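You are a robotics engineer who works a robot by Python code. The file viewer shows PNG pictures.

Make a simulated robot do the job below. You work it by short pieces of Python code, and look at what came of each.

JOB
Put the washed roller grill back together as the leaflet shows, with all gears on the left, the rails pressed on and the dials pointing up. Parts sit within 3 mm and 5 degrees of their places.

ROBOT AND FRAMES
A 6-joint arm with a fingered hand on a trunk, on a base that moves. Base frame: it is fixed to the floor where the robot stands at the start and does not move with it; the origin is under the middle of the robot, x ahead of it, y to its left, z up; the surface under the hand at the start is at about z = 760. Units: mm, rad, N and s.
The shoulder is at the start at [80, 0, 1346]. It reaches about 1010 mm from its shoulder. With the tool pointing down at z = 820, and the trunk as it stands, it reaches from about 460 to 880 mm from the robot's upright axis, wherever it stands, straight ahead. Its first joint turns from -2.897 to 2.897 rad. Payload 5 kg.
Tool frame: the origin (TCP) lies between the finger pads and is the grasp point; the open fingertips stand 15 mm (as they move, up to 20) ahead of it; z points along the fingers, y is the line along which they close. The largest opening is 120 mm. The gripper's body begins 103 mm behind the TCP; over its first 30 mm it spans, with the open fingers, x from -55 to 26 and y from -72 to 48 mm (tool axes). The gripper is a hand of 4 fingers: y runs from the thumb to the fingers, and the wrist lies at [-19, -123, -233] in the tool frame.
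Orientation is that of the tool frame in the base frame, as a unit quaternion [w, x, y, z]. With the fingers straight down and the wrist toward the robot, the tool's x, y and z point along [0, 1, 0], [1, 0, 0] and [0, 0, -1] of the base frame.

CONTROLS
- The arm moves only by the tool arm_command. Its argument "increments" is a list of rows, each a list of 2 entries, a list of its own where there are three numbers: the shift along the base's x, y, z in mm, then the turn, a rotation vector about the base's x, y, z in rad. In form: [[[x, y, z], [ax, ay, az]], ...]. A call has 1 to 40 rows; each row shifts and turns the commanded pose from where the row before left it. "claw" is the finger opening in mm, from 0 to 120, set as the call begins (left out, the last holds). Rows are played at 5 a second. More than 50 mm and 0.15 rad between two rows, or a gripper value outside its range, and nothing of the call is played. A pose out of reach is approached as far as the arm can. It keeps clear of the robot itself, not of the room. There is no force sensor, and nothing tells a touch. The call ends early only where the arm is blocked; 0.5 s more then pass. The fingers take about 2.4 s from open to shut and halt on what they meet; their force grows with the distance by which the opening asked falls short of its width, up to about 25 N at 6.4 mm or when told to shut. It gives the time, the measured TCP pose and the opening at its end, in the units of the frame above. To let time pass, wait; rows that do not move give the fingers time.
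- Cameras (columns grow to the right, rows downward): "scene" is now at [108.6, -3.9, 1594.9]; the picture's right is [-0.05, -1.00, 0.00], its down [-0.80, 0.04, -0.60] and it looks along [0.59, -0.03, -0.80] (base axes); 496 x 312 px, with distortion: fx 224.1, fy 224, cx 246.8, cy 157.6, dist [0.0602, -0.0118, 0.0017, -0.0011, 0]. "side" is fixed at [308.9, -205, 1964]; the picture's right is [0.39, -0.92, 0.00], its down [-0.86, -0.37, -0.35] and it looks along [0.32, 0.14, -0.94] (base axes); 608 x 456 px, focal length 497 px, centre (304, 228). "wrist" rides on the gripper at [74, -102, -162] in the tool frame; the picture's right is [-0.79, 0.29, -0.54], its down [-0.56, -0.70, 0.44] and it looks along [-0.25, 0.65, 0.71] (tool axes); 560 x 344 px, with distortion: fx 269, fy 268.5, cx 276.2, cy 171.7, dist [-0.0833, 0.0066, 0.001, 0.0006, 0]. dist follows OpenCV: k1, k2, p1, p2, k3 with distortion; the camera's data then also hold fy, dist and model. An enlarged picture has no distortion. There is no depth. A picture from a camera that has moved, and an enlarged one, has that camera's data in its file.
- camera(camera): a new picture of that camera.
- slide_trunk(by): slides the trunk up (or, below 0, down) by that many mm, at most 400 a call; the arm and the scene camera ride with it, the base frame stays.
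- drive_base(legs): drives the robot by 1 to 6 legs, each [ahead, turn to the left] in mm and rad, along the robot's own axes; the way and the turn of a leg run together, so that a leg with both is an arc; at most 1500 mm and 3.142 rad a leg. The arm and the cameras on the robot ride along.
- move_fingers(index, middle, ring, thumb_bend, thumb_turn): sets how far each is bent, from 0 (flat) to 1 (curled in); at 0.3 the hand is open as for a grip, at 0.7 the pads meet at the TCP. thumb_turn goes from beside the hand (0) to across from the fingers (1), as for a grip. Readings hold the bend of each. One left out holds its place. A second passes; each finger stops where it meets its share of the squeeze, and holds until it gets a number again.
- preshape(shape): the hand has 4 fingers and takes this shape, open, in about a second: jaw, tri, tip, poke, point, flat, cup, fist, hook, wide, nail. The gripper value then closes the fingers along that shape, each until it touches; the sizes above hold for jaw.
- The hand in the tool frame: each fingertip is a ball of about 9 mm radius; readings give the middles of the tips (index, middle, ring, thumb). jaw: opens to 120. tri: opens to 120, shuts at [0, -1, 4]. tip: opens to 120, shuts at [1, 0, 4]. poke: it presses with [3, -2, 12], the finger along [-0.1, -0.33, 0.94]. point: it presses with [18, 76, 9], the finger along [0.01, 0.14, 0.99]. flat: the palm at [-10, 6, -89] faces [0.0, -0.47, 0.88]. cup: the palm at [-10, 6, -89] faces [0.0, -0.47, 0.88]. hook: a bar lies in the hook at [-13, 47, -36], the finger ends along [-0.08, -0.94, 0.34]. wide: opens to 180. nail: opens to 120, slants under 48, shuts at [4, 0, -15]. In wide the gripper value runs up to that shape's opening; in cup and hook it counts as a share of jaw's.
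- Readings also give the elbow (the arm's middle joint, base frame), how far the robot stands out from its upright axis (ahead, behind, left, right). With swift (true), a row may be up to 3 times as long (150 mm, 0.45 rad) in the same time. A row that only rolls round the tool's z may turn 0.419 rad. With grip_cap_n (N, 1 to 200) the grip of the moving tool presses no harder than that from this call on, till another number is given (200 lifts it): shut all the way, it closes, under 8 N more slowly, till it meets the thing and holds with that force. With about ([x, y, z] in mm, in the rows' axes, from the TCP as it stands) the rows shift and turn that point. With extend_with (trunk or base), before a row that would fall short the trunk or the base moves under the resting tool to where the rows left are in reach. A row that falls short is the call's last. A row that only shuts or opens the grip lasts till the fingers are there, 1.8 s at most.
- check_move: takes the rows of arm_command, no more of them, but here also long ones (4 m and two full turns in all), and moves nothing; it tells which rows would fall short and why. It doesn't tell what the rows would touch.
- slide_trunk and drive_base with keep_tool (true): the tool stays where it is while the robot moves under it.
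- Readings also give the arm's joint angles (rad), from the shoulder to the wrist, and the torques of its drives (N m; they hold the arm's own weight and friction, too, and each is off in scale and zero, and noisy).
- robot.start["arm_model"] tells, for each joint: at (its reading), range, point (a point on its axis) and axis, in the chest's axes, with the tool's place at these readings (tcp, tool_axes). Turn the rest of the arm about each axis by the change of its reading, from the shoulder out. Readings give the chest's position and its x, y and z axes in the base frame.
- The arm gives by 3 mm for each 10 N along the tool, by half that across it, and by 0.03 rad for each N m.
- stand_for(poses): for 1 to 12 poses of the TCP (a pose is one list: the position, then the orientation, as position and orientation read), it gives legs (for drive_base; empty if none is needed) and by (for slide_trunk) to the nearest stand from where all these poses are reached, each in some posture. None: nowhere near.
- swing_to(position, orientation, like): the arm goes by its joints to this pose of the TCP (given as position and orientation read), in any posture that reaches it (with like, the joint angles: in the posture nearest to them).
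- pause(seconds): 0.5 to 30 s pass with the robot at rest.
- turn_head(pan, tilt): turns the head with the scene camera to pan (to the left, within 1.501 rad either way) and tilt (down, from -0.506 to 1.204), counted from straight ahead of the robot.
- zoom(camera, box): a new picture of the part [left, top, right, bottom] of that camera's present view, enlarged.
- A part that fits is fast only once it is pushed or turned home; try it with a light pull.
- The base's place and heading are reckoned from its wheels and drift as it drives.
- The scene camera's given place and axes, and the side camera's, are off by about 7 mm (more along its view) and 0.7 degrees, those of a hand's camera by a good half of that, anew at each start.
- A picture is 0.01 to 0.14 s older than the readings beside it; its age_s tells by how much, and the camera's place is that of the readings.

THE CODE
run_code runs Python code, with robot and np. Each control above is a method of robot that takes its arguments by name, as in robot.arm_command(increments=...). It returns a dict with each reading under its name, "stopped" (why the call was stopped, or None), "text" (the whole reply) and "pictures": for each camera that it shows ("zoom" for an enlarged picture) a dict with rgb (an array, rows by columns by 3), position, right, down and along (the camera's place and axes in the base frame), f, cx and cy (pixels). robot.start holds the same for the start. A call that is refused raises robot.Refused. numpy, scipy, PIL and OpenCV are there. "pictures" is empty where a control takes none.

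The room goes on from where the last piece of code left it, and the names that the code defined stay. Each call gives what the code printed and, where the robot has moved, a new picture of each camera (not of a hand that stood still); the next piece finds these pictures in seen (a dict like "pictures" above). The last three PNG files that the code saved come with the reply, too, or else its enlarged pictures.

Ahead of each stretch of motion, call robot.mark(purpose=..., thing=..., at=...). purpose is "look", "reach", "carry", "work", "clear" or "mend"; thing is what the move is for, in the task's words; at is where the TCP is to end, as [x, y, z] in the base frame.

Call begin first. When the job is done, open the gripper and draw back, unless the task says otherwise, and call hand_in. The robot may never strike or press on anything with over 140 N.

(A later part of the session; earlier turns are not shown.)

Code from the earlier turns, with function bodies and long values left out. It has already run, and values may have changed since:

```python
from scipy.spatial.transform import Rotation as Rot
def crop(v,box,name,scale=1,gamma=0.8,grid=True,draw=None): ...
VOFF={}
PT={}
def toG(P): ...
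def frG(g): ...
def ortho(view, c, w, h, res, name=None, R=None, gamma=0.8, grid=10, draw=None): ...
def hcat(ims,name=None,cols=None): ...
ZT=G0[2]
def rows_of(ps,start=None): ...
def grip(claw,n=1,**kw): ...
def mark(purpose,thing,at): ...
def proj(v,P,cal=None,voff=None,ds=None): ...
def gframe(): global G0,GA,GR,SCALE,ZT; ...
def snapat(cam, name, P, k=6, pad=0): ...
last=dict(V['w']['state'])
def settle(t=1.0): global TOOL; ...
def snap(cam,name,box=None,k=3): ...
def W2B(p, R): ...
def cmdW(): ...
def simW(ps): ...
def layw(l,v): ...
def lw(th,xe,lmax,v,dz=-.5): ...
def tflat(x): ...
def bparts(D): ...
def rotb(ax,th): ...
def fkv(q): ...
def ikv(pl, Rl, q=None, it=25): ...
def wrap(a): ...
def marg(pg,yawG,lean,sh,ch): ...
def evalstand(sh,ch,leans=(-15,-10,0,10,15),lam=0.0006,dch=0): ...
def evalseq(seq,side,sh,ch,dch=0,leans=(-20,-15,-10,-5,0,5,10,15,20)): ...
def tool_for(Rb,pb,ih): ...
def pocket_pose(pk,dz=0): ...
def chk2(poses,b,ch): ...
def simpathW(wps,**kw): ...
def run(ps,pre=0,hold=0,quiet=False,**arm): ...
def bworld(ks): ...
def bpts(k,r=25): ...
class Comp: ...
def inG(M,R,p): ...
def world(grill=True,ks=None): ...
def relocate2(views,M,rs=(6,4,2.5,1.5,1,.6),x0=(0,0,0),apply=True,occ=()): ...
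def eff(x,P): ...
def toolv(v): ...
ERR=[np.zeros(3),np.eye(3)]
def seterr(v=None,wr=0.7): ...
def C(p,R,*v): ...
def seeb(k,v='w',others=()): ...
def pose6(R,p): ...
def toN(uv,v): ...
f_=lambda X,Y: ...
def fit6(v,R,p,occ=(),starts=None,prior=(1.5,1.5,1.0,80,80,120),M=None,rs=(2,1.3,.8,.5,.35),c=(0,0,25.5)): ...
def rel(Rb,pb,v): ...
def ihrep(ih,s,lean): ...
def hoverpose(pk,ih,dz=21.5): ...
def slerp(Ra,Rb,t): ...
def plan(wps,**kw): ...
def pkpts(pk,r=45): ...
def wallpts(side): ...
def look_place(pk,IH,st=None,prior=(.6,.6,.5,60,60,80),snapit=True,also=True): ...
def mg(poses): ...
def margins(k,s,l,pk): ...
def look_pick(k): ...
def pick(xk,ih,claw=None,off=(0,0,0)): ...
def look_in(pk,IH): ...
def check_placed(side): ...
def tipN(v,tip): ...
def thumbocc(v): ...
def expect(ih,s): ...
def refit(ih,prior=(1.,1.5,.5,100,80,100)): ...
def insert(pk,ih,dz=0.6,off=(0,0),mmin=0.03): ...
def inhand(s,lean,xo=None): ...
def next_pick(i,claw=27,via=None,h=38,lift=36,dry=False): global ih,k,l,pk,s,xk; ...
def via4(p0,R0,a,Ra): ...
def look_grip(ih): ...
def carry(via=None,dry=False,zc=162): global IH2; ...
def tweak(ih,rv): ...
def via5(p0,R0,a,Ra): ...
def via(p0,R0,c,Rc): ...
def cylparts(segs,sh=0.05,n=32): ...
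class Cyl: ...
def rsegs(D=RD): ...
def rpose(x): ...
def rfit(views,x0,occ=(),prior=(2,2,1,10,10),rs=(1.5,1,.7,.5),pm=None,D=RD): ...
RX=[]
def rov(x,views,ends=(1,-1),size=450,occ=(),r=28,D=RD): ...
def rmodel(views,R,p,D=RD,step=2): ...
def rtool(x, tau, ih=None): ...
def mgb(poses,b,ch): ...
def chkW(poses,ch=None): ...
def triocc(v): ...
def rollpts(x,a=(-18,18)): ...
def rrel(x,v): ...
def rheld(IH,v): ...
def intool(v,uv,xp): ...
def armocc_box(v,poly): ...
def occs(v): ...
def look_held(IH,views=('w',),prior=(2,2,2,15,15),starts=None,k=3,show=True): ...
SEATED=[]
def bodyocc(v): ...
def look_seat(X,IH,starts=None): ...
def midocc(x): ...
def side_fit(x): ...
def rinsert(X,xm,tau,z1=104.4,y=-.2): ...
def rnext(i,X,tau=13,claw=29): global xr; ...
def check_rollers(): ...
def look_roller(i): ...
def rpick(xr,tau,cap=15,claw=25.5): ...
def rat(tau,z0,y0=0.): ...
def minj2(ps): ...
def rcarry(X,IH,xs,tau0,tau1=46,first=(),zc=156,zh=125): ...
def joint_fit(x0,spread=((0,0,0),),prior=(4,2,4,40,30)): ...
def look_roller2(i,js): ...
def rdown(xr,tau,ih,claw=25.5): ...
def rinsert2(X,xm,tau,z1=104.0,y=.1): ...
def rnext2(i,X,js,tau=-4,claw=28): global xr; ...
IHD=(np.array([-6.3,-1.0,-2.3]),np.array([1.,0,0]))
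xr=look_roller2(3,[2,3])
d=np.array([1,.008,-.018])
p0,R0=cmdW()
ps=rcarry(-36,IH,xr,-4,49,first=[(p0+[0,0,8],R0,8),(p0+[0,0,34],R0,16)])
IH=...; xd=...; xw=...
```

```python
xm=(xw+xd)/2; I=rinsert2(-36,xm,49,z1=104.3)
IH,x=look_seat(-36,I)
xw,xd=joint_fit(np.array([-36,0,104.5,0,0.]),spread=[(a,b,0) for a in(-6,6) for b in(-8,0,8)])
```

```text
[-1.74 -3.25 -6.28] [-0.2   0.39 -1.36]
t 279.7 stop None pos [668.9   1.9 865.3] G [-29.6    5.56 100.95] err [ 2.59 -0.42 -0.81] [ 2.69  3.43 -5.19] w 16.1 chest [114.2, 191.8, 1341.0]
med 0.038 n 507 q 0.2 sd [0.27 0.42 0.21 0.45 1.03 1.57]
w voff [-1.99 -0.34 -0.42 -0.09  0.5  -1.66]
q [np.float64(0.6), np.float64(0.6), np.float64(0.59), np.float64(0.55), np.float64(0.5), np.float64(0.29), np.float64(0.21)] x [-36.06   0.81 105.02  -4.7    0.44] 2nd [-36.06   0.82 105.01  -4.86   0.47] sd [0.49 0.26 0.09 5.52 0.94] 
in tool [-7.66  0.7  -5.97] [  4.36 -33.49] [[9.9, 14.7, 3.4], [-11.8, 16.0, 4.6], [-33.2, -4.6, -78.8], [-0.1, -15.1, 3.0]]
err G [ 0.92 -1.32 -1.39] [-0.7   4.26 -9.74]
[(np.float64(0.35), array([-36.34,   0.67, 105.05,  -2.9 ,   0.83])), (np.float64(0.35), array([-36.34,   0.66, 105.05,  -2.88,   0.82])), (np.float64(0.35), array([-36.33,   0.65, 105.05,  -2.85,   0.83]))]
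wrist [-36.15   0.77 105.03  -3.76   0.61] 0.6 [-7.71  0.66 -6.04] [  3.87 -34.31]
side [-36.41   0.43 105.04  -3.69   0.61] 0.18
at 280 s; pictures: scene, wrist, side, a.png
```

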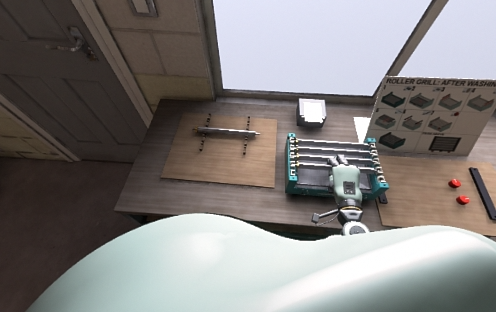

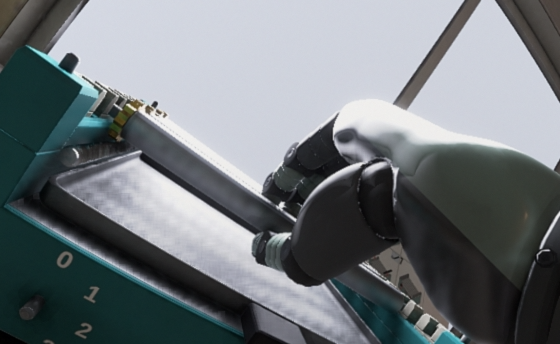

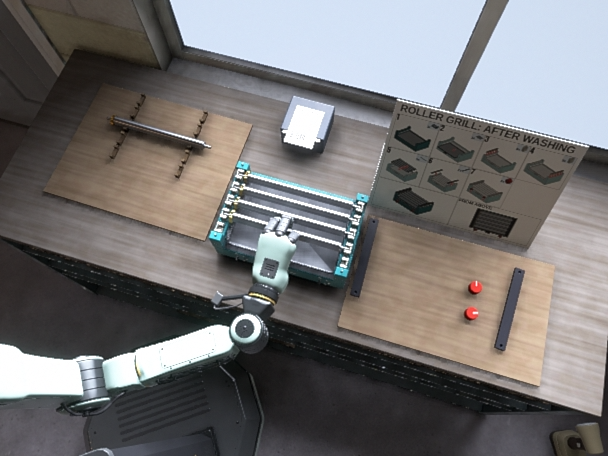

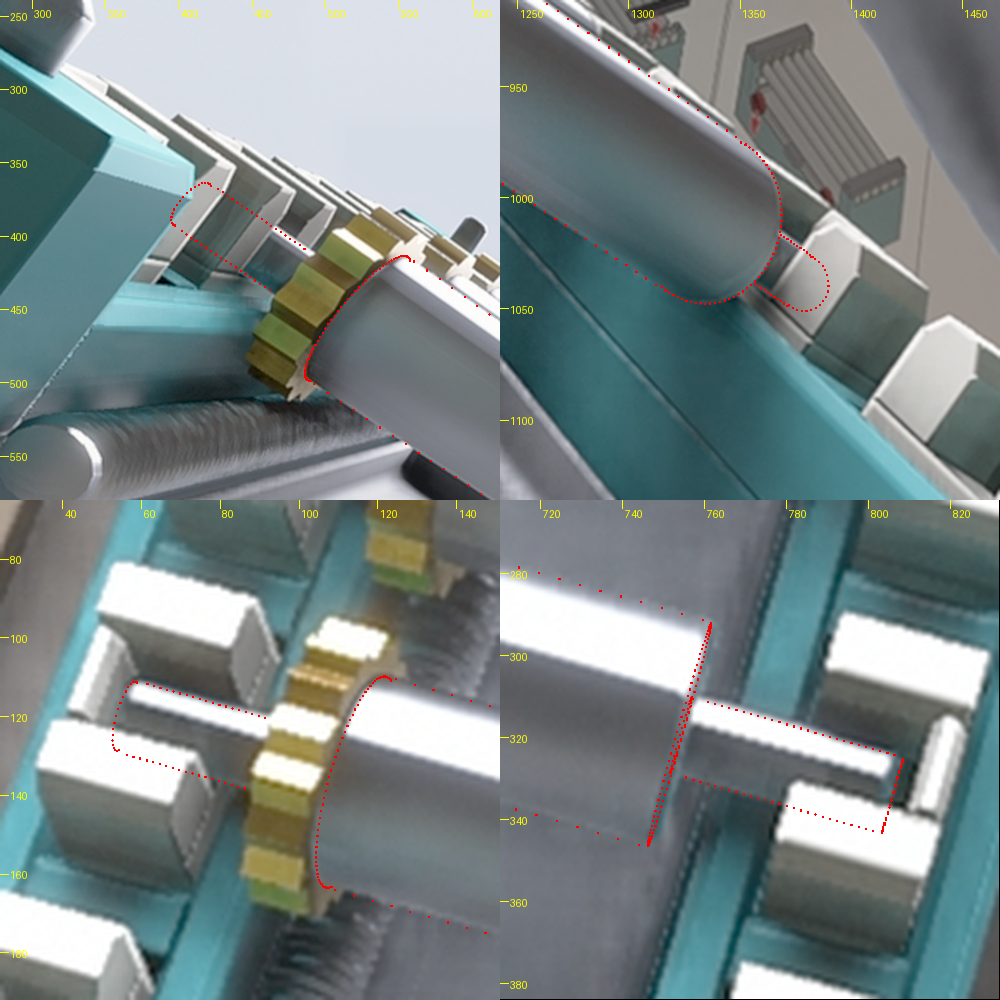

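```python
I=rrel(xw,'w'); Rt0,pt0=toolv('w')
def dr(d,T):
    for tau,col in((49,'red'),(44,'lime'),(40,'cyan')):
        pt,Rt=rtool([-72,0,105,0,0],tau,I)
        for gx,gz in((-98,76),(-103,76),(-116.5,76)):
            P=np.array([frG([gx,y,gz]) for y in np.arange(-13,28,2.5)]); Q=((P-pt)@Rt)@Rt0.T+pt0
            for k,u in enumerate(T(proj('w',Q))): r=4 if k==8 else 1.5; d.ellipse([u[0]-r,u[1]-r,u[0]+r,u[1]+r],fill=col)
crop('w',[650,450,1350,1030],'a.png',scale=1.8,gamma=.6,draw=dr)
```

```text
at 280 s; pictures: a.png
```

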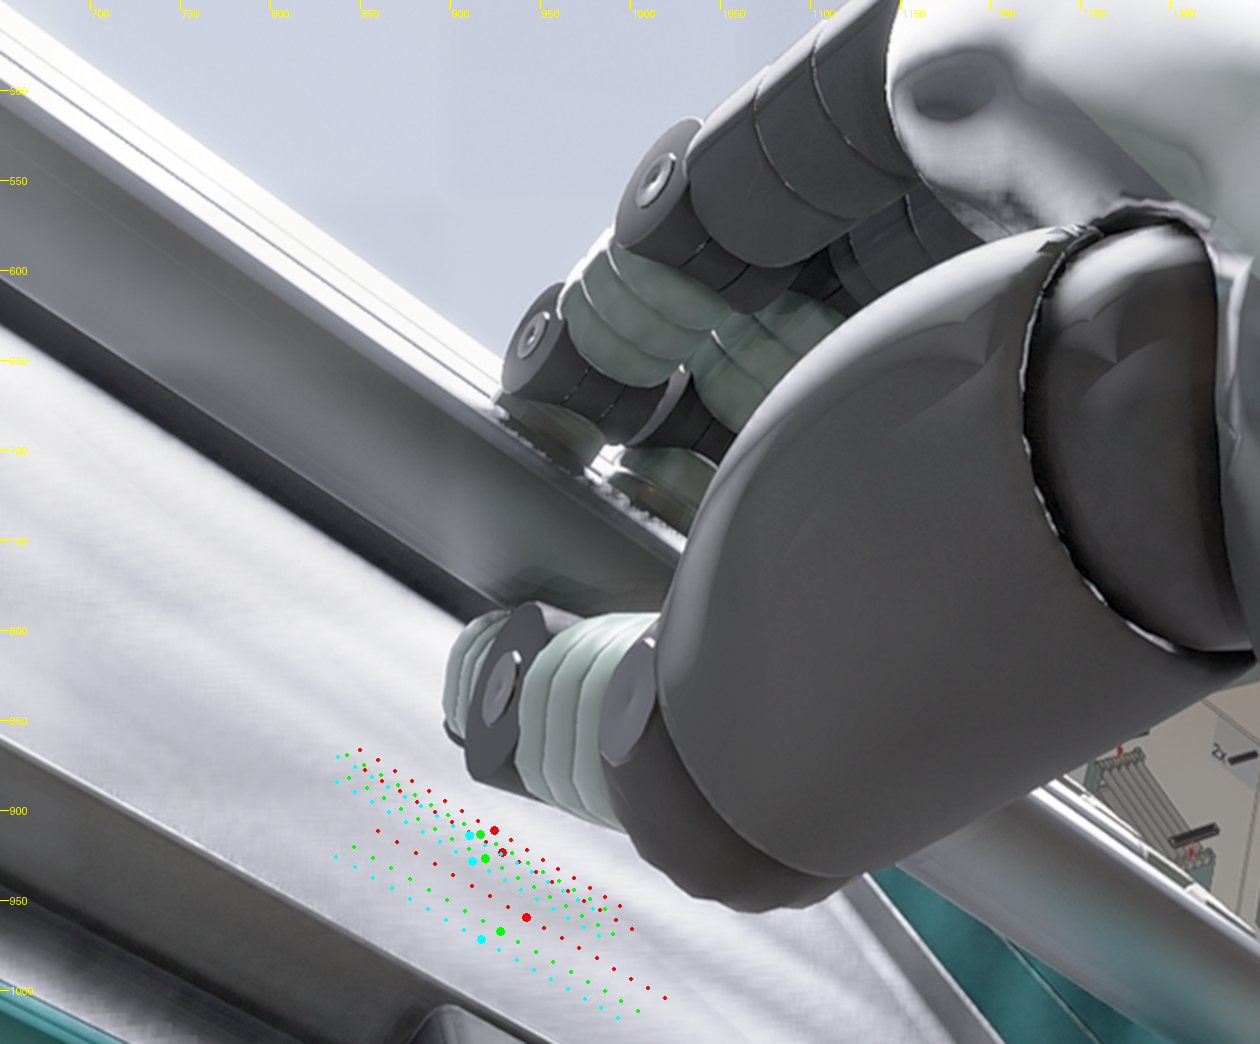

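```python
IHD=(np.array([-6.3,0,-1.8]),np.array([1.,0,0]))
rnext2(2,-36,[2],tau=2); check_rollers()
```

```text
15 rows, least margin 0.44 at 5
[[-32, 6, 101], [-32, 6, 101], [-33, 6, 102], [-34, 6, 104], [-40, 7, 109], [-53, 7, 120], [-48, 34, 136], [-28, 72, 147], [-7, 110, 154], [15, 149, 155], [36, 188, 154], [55, 224, 146], [72, 257, 133], [90, 290, 120], [107, 323, 106], [125, 356, 93], [142, 389, 79], [159, 422, 66], [166, 435, 61]]
every row is in reach
t 284.8 stop None pos [820.1 450.1 823.2] G [168.   435.32  58.85] err [ 1.65  0.39 -1.7 ] [-4.78 -2.47 -7.25] w 28.8 chest [114.0, 191.8, 1341.0]
[[10.8, 23.0, 4.6], [-10.8, 23.3, 3.3], [-32.5, -8.1, -66.0], [0.5, -23.8, 3.1]]
med 0.031 n 108 q 0.35 sd [0.48 0.58 0.4  1.83 2.31 1.09]
w voff [ 1.65 -1.    1.21 -0.71 -1.5  -1.01]
own shift [ 0.01  0.01 -0.01  0.08 -0.08] 0.35
err G [ 3.06 -1.2  -0.26] [-6.7  -2.94 -5.57]
roller in tool [-7.44 -0.77 36.24] [1000.     -1.59   -1.65]
med 0.066 n 1638 q 0.19 sd [0.69 0.7  0.65 0.85 0.9  0.71]
s voff [-0.01 -0.22 -0.37  0.1   0.4  -0.75]
seated [-35.65   0.55 103.58   1.22  -3.06] 0.2
at 285 s; pictures: scene, wrist, side, a.png, b.png
```

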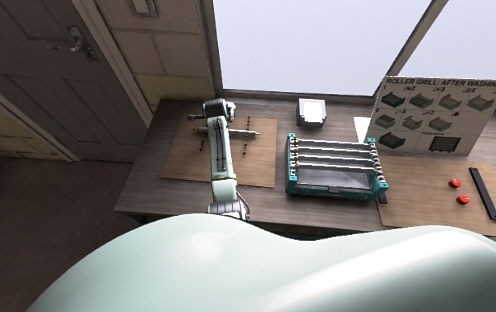

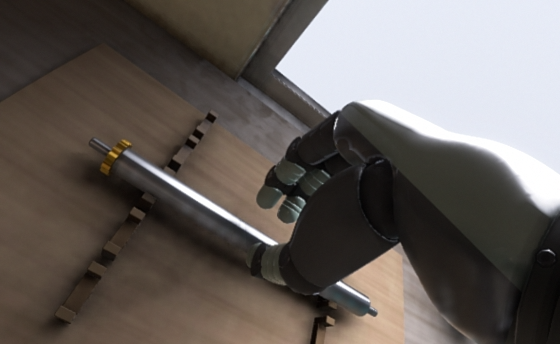

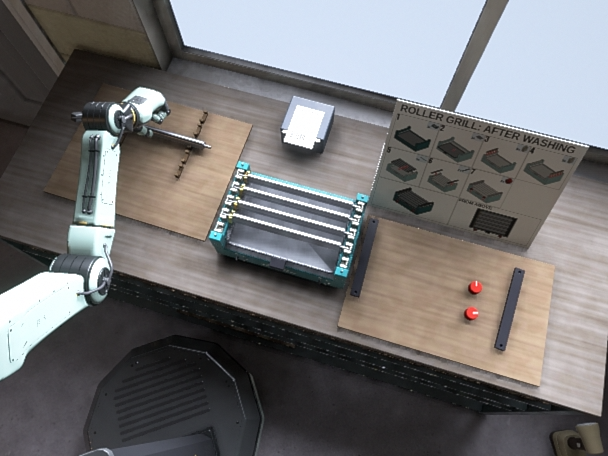

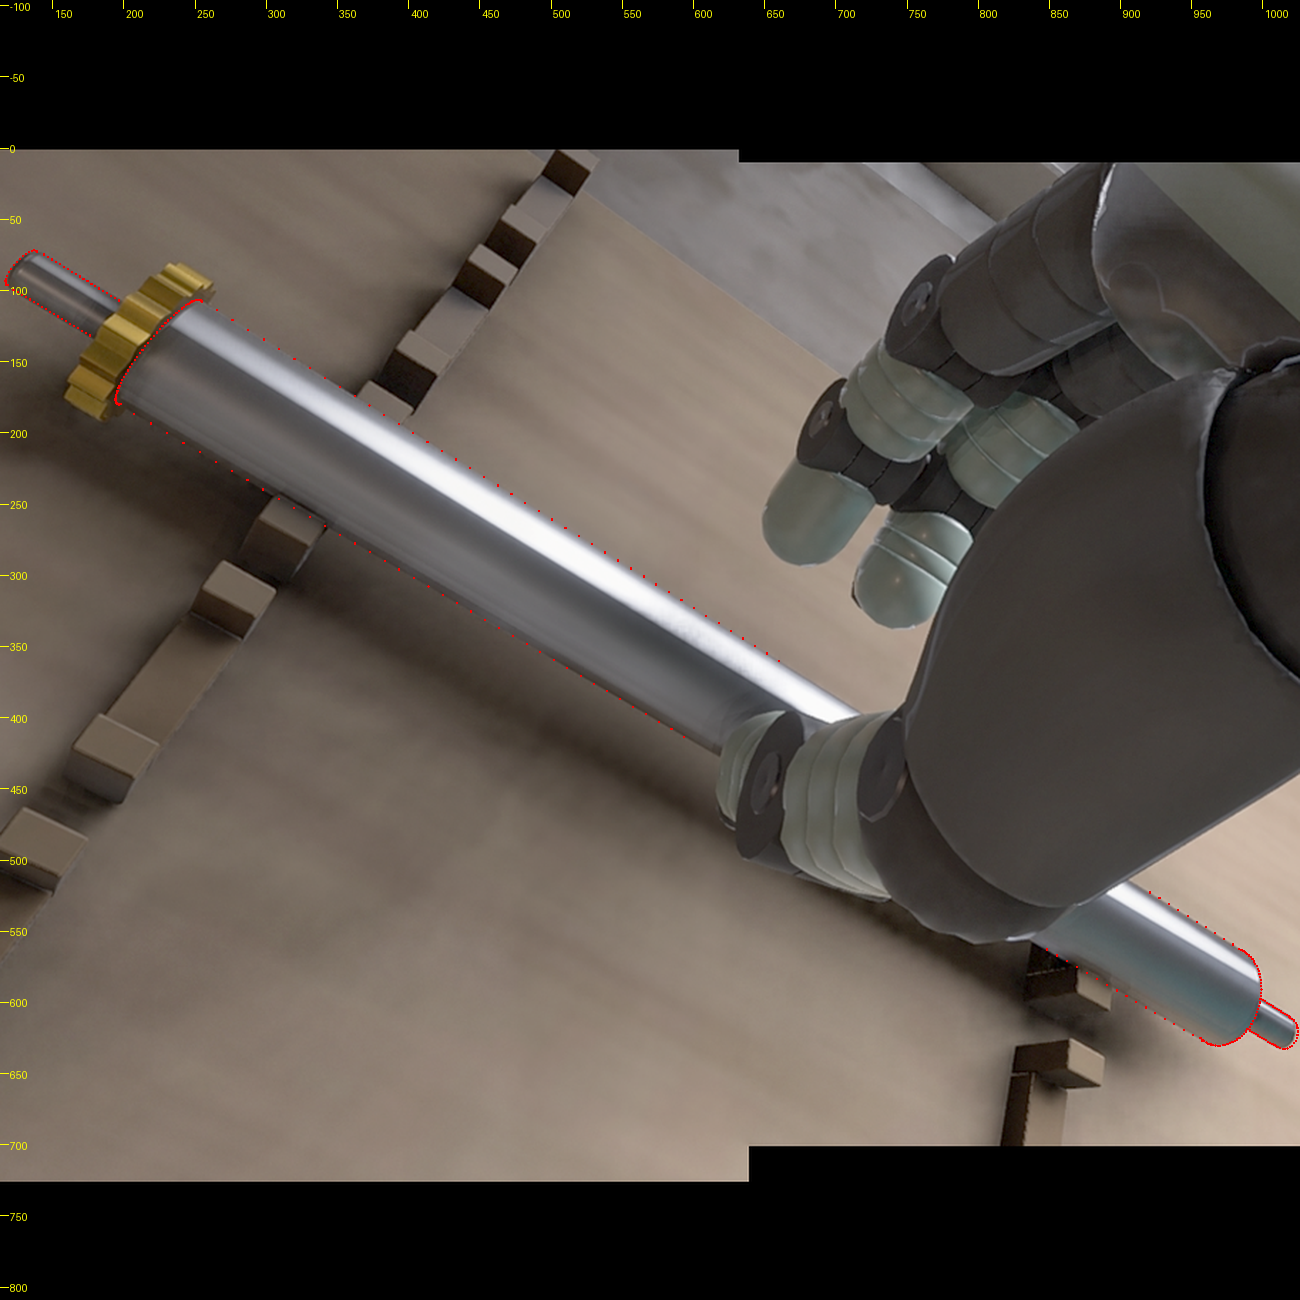

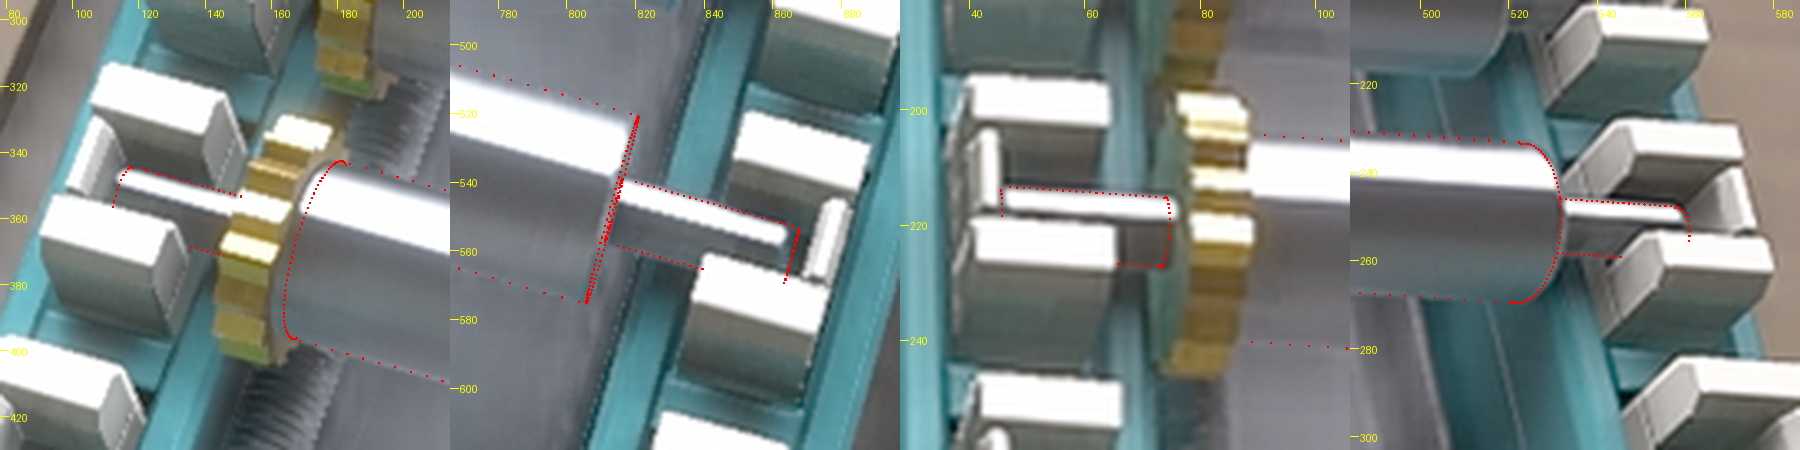

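```python
rdown(xr,2,IHD,claw=28); grip(0,4,grip_cap_n=16); settle(.3); xr=look_roller2(2,[2]); IH=rrel(xr,'w')
```

```text
t 286.3 stop None pos [820.6 447.  785.8] G [168.17 432.19  21.45] err [ 1.44 -1.56 -1.07] [-8.68 -1.77 -4.47] w 28.8 chest [114.1, 191.9, 1341.0]
[[10.8, 23.0, 4.6], [-10.8, 23.3, 3.3], [-32.5, -8.1, -66.0], [0.5, -23.8, 3.1]]
t 288.4 stop None pos [822.2 446.3 784.4] G [169.69 431.32  20.05] err [ 3.04 -2.26 -2.47] [ -5.76  -1.63 -10.07] w 13.0 chest [114.6, 192.0, 1341.0]
[[11.8, 15.3, 6.0], [-10.3, 15.8, 3.9], [-33.2, -6.1, -77.3], [0.0, -16.8, 2.4]] [0.65, 0.66, 1.0, 0.65, 1.0]
med 0.035 n 117 q 0.38 sd [0.41 0.56 0.38 1.77 2.36 1.26]
w voff [ 1.84 -0.56  0.63  0.94 -1.01 -1.82]
own shift [ 0.01 -0.02 -0.02 -0.07 -0.02] 0.43
err G [ 3.28 -2.76 -1.89] [-7.78 -1.72 -7.78]
roller in tool [-4.79 -0.18 -3.41] [999.99  -3.62  -3.28]
at 288 s; pictures: scene, wrist, side, a.png
```

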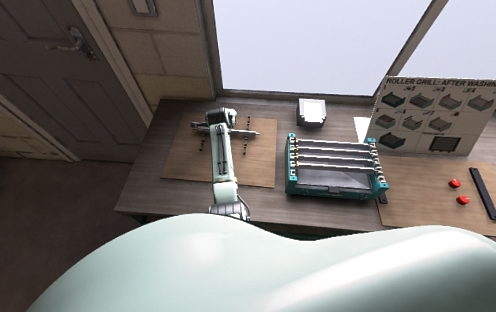

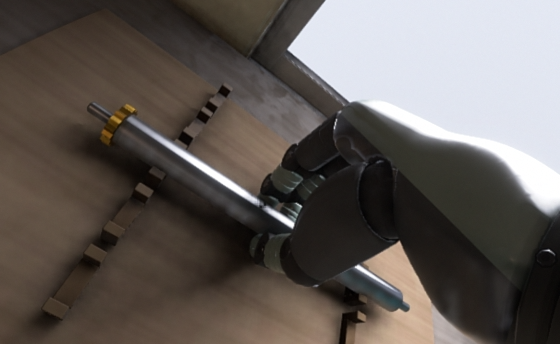

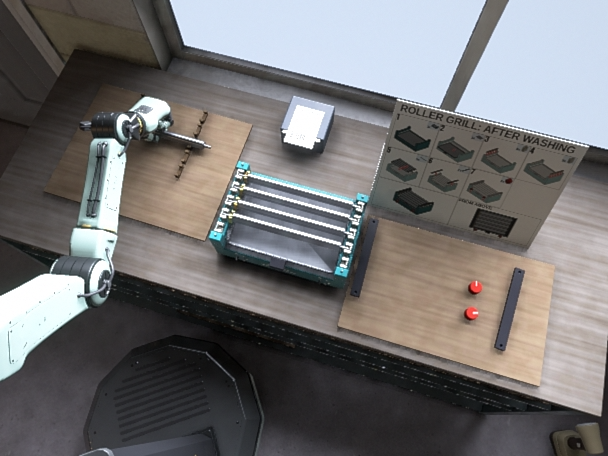

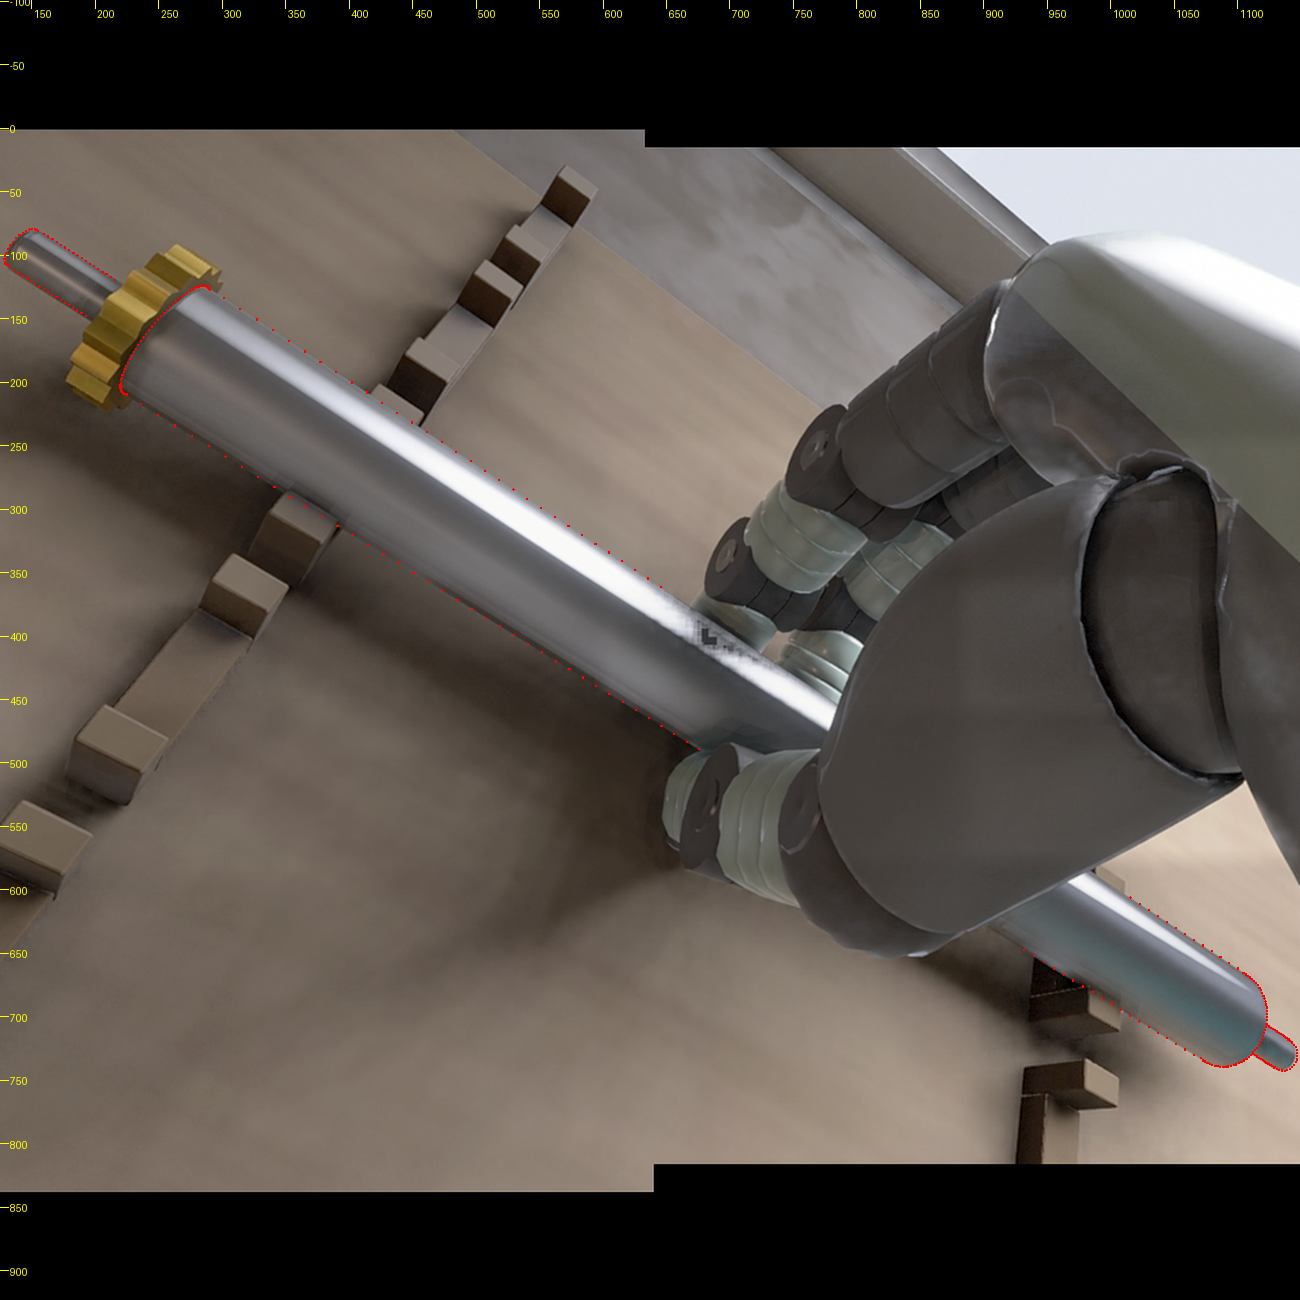

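```python
d=np.array([1,.005,-.025]); IH=(np.array([-6.2,0,-4.8]),d/np.linalg.norm(d))
p0,R0=cmdW(); ps=rcarry(-72,IH,xr,2,46,first=[(p0+[0,0,8],R0,8),(p0+[0,0,30],R0,16)])
if ps:
    run(ps); IH,x=look_seat(-72,IH)
    xw,xd=joint_fit(np.array([-72,0,124.5,0,0.]),spread=[(a,b,c) for a in(-12,0,12) for b in(-12,0,12) for c in(-2,1)])
```

```text
20 rows, least margin 0.46 at 12
[[167, 434, 27], [167, 434, 40], [165, 429, 59], [161, 413, 81], [156, 396, 103], [150, 378, 125], [140, 354, 142], [124, 324, 151], [105, 291, 151], [86, 258, 151], [67, 225, 151], [48, 193, 151], [28, 160, 151], [7, 129, 151], [-14, 97, 150], [-36, 66, 149], [-57, 35, 149], [-68, 13, 139], [-69, 7, 127], [-69, 5, 122]]
(array([ 0.43,  0.43,  0.43,  0.43,  0.43,  0.42,  0.4 ,  0.34,  0.26,  0.18,  0.11,  0.04, -0.01, -0.06, -0.09, -0.1 , -0.09, -0.07, -0.06, -0.06]), array([0.41, 0.41, 0.42, 0.44, 0.47, 0.5 , 0.54, 0.6 , 0.67, 0.76, 0.85, 0.96, 1.08, 1.21, 1.34, 1.47, 1.6 , 1.67, 1.68, 1.68]))
every row is in reach
t 292.8 stop None pos [634.1  -4.1 884.8] G [-64.84   3.26 120.45] err [ 3.98 -1.48 -1.09] [ 2.83 -1.47 -9.24] w 12.3 chest [114.2, 191.7, 1341.0]
med 0.035 n 455 q 0.24 sd [0.2  0.41 0.29 0.66 1.16 1.37]
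w voff [-1.12 -0.43  0.06 -0.78 -0.12 -0.6 ]
q [np.float64(0.37), np.float64(0.27), np.float64(0.24), np.float64(0.22), np.float64(0.2), np.float64(0.2), np.float64(0.14)] x [-72.09   2.57 123.45   9.73 -31.66] 2nd [-71.24   2.37 125.11   4.25 -18.11] sd [0.44 0.29 0.13 5.16 1.29] 
in tool [-4.49 -1.81 -5.25] [-28.15 -12.33] [[10.9, 13.3, 5.6], [-12.0, 13.6, 4.5], [-32.5, -4.6, -77.4], [0.0, -16.8, 2.4]]
err G [ 2.29 -1.46 -0.52] [ -1.01  -2.03 -10.16]
[(np.float64(0.3), array([-72.19,   1.66, 123.5 ,  11.62, -31.19])), (np.float64(0.3), array([-72.22,   1.64, 123.5 ,  11.88, -30.99])), (np.float64(0.3), array([-72.1 ,   1.67, 123.47,  12.07, -31.13]))]
wrist [-71.62   1.9  123.34   8.85 -32.  ] 0.41 [-5.15 -1.56 -4.82] [-27.78 -11.46]
side [-72.16   1.61 123.34  11.16 -32.01] 0.21
at 293 s; pictures: scene, wrist, side, a.png
```

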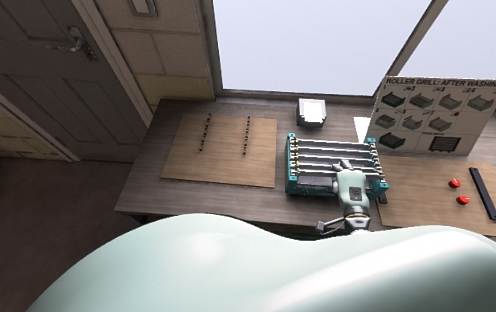

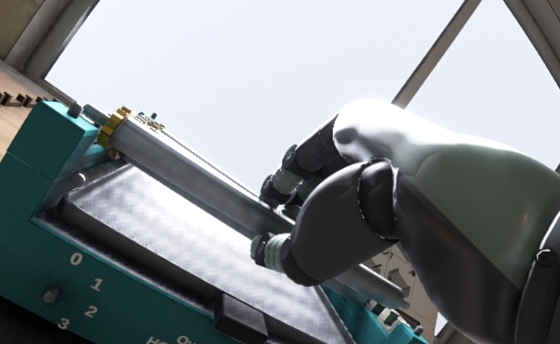

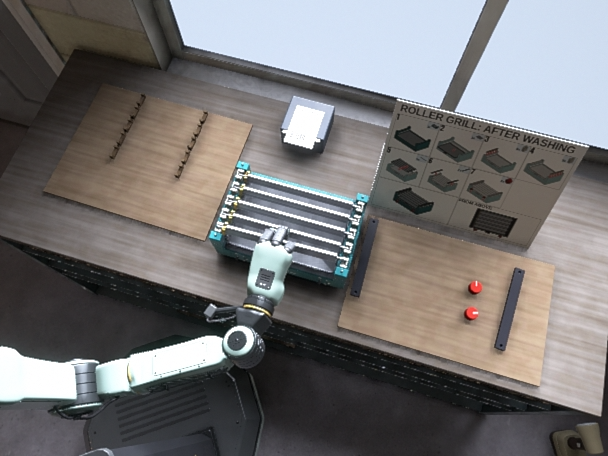

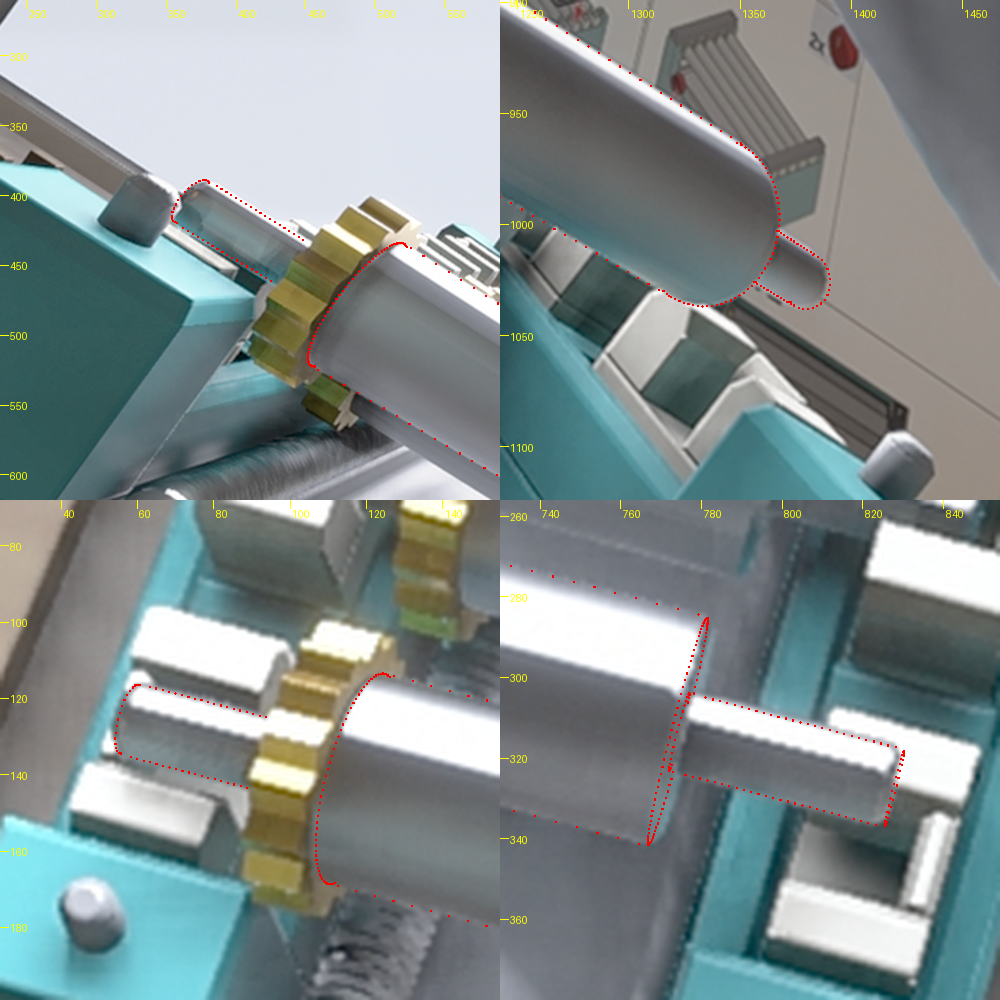

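```python
xm=(xw+xd)/2; I=rinsert2(-72,xm,46,z1=104.8,y=0)
IH,x=look_seat(-72,I)
xw,xd=joint_fit(np.array([-72,0,105,0,0.]),spread=[(a,b,0) for a in(-6,6) for b in(-8,0,8)])
```

```text
[10.82  1.2  -6.59] [ 0.04 -0.6  -0.74]
t 294.7 stop None pos [632.9  -5.  866.4] G [-66.13   2.49 102.05] err [ 2.66 -0.65 -1.11] [-2.32 -0.56 -7.94] w 12.3 chest [114.1, 192.0, 1341.0]
med 0.036 n 380 q 0.19 sd [0.24 0.43 0.26 0.52 1.06 1.38]
w voff [-0.22 -0.89  0.16 -1.26 -0.23 -1.11]
q [np.float64(0.66), np.float64(0.63), np.float64(0.62), np.float64(0.62), np.float64(0.61), np.float64(0.61), np.float64(0.55)] x [-72.88   0.61 105.8   -1.08   1.34] 2nd [-72.89   0.61 105.8   -1.1    1.42] sd [0.45 0.27 0.12 5.25 1.27] 
in tool [-5.07 -1.09 -5.66] [-26.05 -15.31] [[10.9, 13.3, 5.6], [-12.0, 13.6, 4.5], [-32.5, -4.6, -77.4], [0.0, -15.7, 3.5]]
err G [ 1.41 -1.09 -0.47] [-3.3   0.25 -8.59]
[(np.float64(0.36), array([-73.34,   0.39, 105.89,   2.97,   2.34])), (np.float64(0.33), array([-73.14,   0.48, 105.85,   1.14,   1.98])), (np.float64(0.33), array([-73.23,   0.45, 105.87,   2.04,   2.12]))]
wrist [-72.97   0.56 105.82  -0.13   1.62] 0.66 [-5.12 -1.15 -5.74] [-26.51 -16.18]
side [-73.21   0.16 105.82   0.84   1.59] 0.15
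at 295 s; pictures: scene, wrist, side, a.png
```

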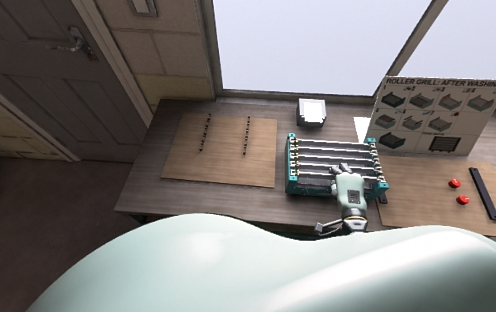

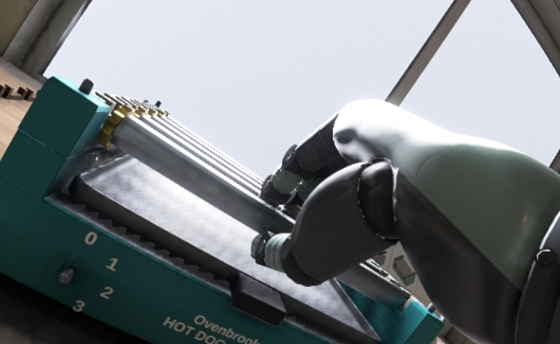

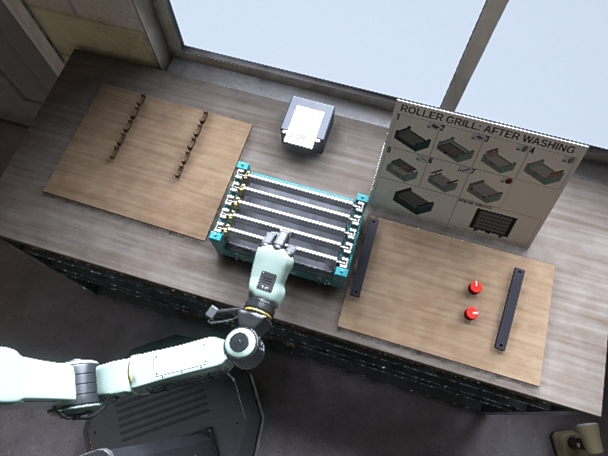

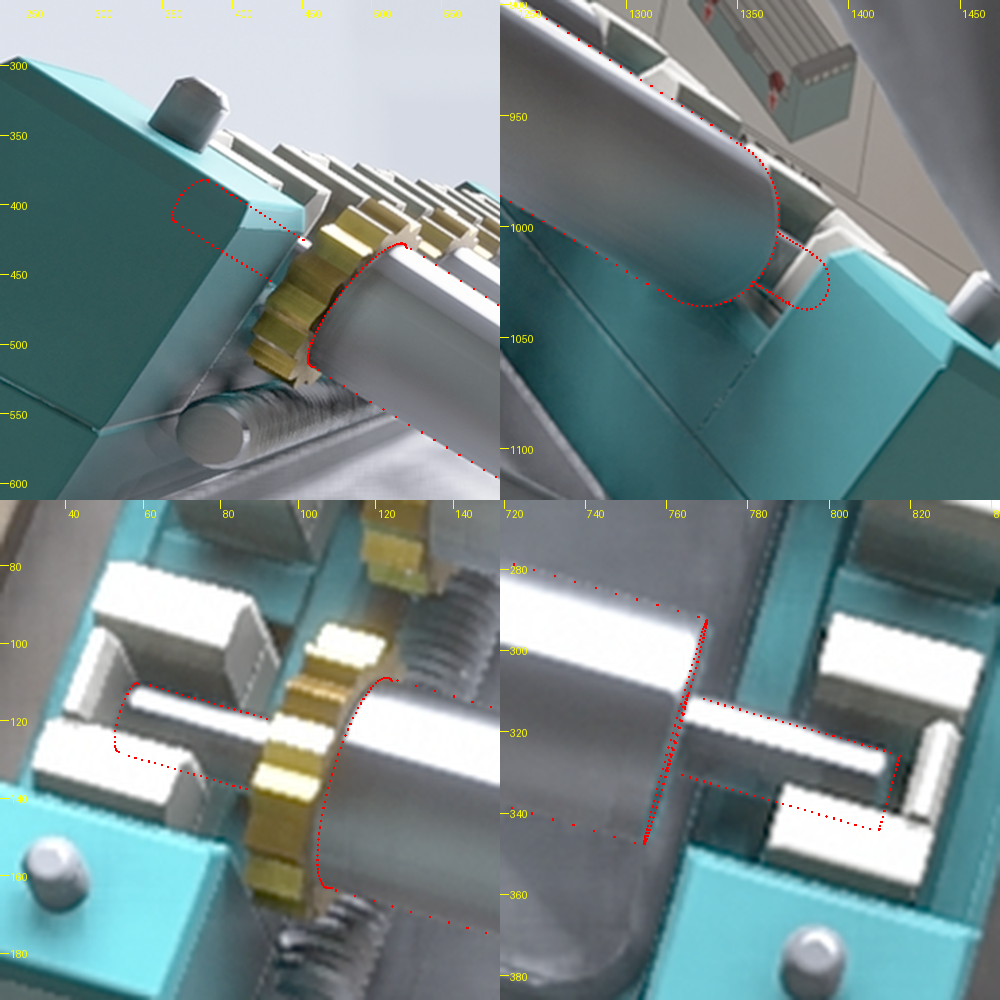

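```python
print({k:toG(v).round(1) for k,v in PT.items()})
snap('side','L',[365,95,600,265],6); crop('L',None,'a.png',scale=1,gamma=.8,grid=False)
snap('side','d',[325,200,560,380],6); VOFF['d']=VOFF['dB'].copy(); ortho('d',frG([-10,-380,16.3]),480,300,3,'b.png',R=GR,grid=20)
```

```text
{'aL1': array([ 82.9, 585.9,  24.3]), 'aL5': array([259. , 582.6,  24.2]), 'aR1': array([ 77.2, 278.5,  24.1]), 'aR3': array([165.4, 276.9,  24.1]), 'aR5': array([253.3, 275. ,  24.2]), 'mLbl': array([284.1, 658.3,   4.1]), 'mLbr': array([275.5, 198.5,   3.9]), 'mLfr': array([-84., 205.,   4.]), 'mRbr': array([ 104.1, -655. ,    4.1]), 'mRfl': array([-195.2, -174.9,    4. ]), 'mRfr': array([-195.1, -654.9,    4.1]), 'pBL': array([ 95.1, 151. , 123.4]), 'pBR': array([  95.1, -151.1,  123.4]), 'pFL': array([-95.1, 151. , 123.5]), 'pFR': array([ -95. , -150.9,  123.4]), 'r1b': array([  84.9, -194.1,   15.5]), 'r1f': array([-105.2, -196. ,   15.5]), 'r2b': array([  58.4, -569.3,   15.4]), 'r2f': array([-131. , -552.6,   15.4]), 'T1': array([-702.7,   48.5, -919.8]), 'T3': array([-724.1,   75.8, -901.6]), 'T4': array([-726.7,   51.1, -919.5]), 'g1': array([ 178.6, -176.1,   82.5]), 'g2': array([ 222.3, -176. ,  159. ]), 'g3': array([ 178.4, -376.8,   82.4]), 'lbr': array([327.2,   7.1,  71.3]), 'lfl': array([213.5,  85. ,  70.4]), 'lfr': array([213. ,   8.4,  70.1]), 'mLfl': array([-75.5, 664.5,   4. ]), 'stand': array([ 324.6, -166.6,   -1.8]), 'T2': array([-700.1,   73.3, -901.9]), 'dAi': array([ -10.1, -471. ,   24.1]), 'dBi': array([ -76.6, -475.1,   24. ]), 'g4': array([ 134.6, -376.9,    7.2]), 'Tfi': array([-683. ,   84.8, -758.9]), 'Tfm': array([-705.5,   84.9, -758.4])}
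at 295 s; pictures: a.png, b.png
```

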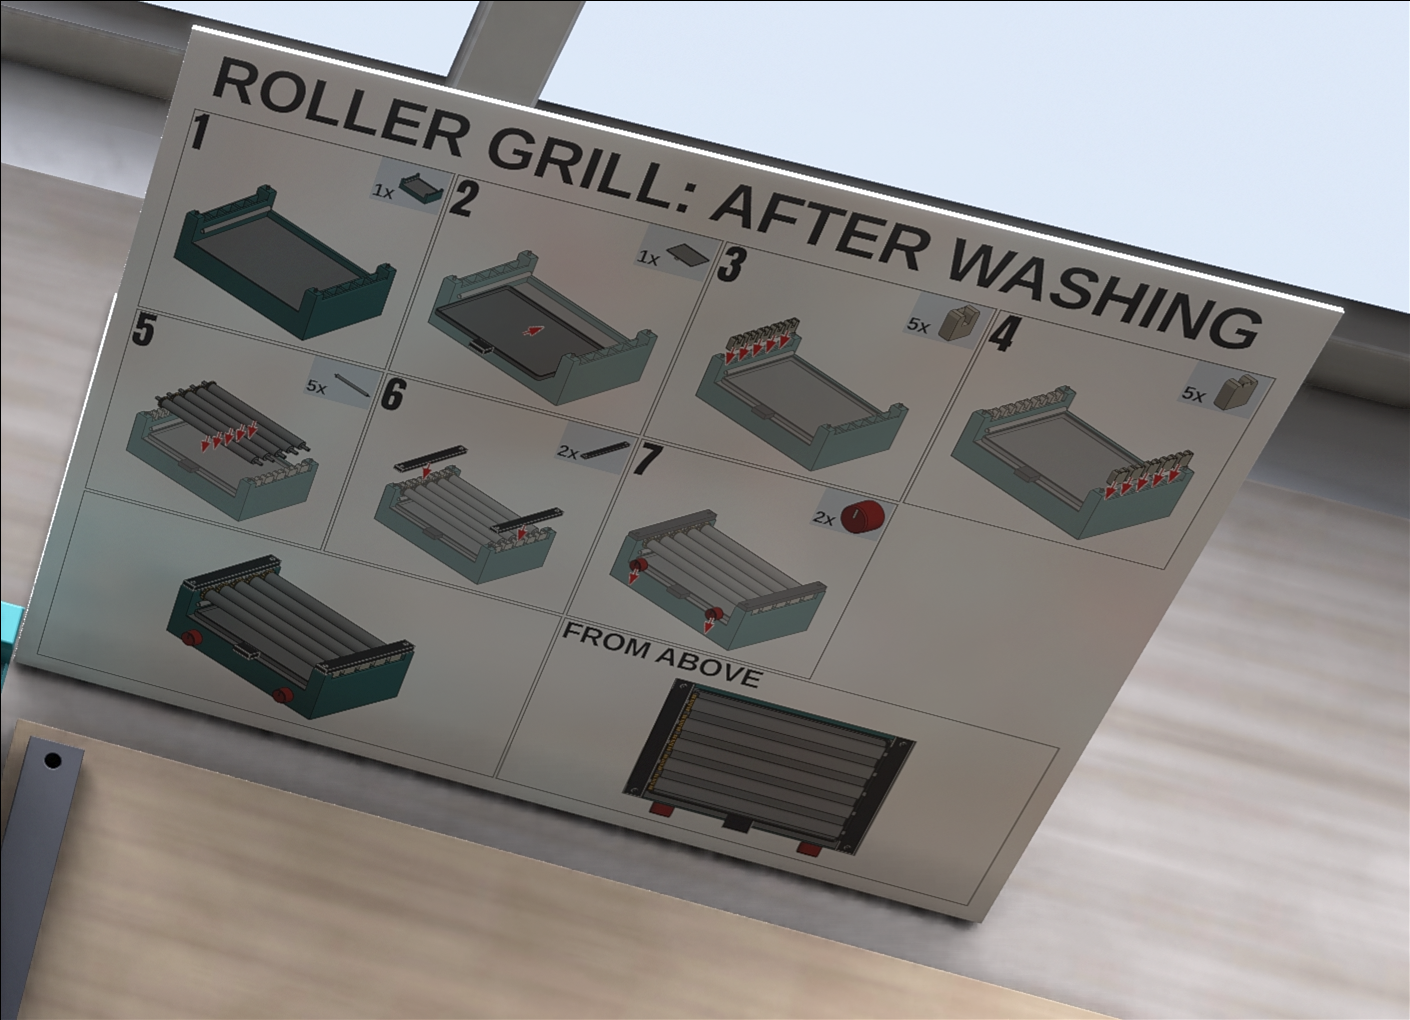

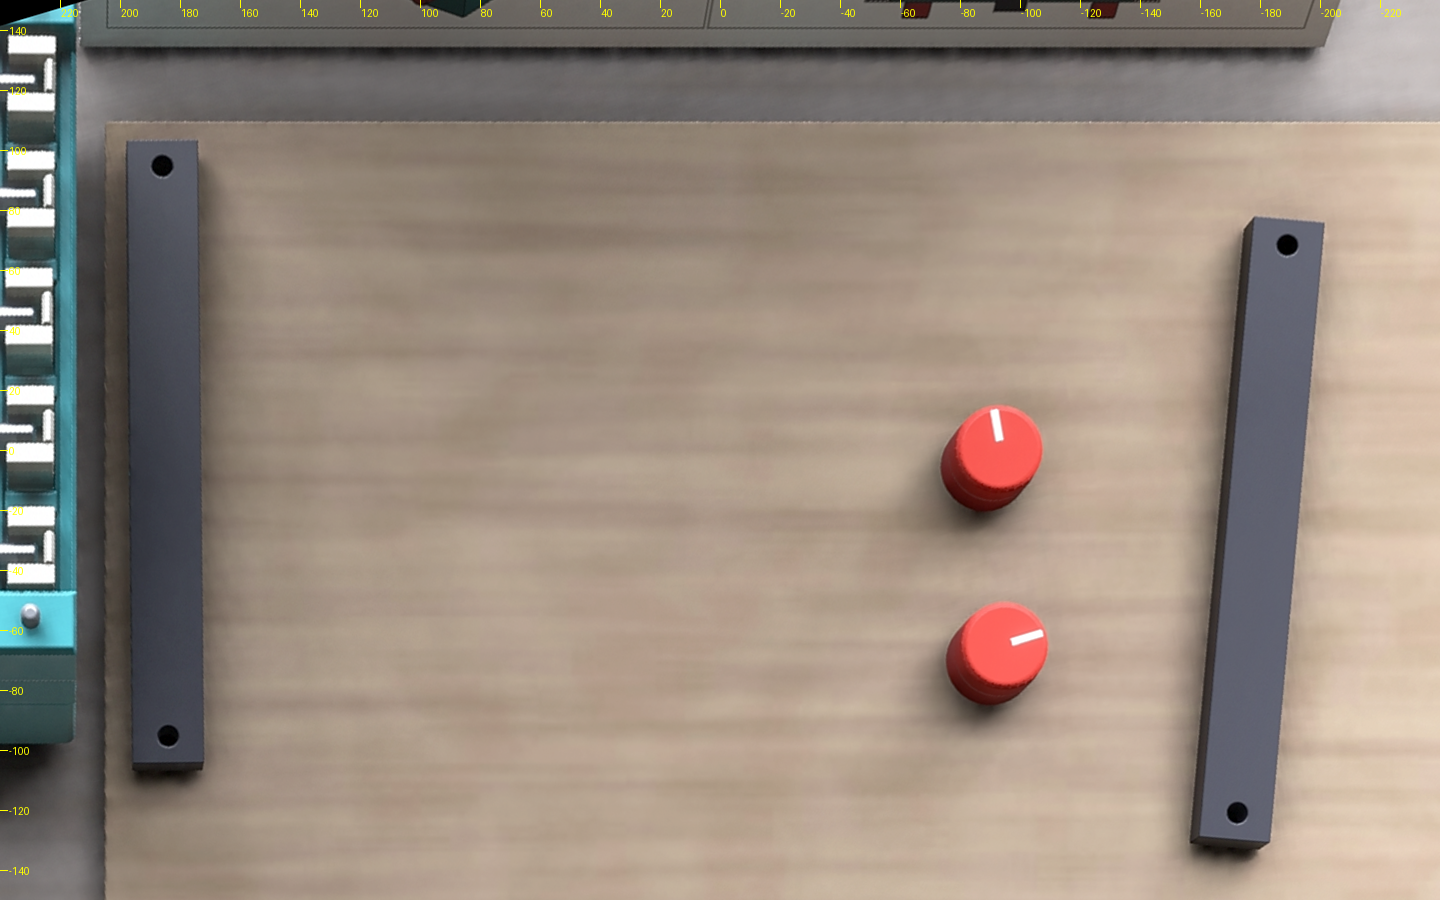

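```python
ims=[]
for k in('r1f','r2f'):
    u=proj('d',PT[k]); ims.append(crop('d',[u[0]-70,u[1]-50,u[0]+70,u[1]+90],None,scale=4.2,gamma=.45))
snapat('scene','s',np.array([frG([x,y,10]) for x in(-160,110) for y in(-170,-600)]),6,3); VOFF['s']=np.zeros(6)
for k in('r1f','r2f'):
    u=proj('s',PT[k]); ims.append(crop('s',[u[0]-70,u[1]-70,u[0]+70,u[1]+70],None,scale=4.2,gamma=.45))
hcat(ims,'a.png',2)
hcat([crop('L',[360,400,660,600],None,scale=3,gamma=.6,grid=False),crop('L',[580,470,900,660],None,scale=2.8,gamma=.6,grid=False),crop('L',[140,540,440,730],None,scale=3,gamma=.6,grid=False),crop('L',[610,670,930,870],None,scale=2.8,gamma=.6,grid=False)],'b.png',2)
```

```text
at 295 s; pictures: a.png, b.png
```

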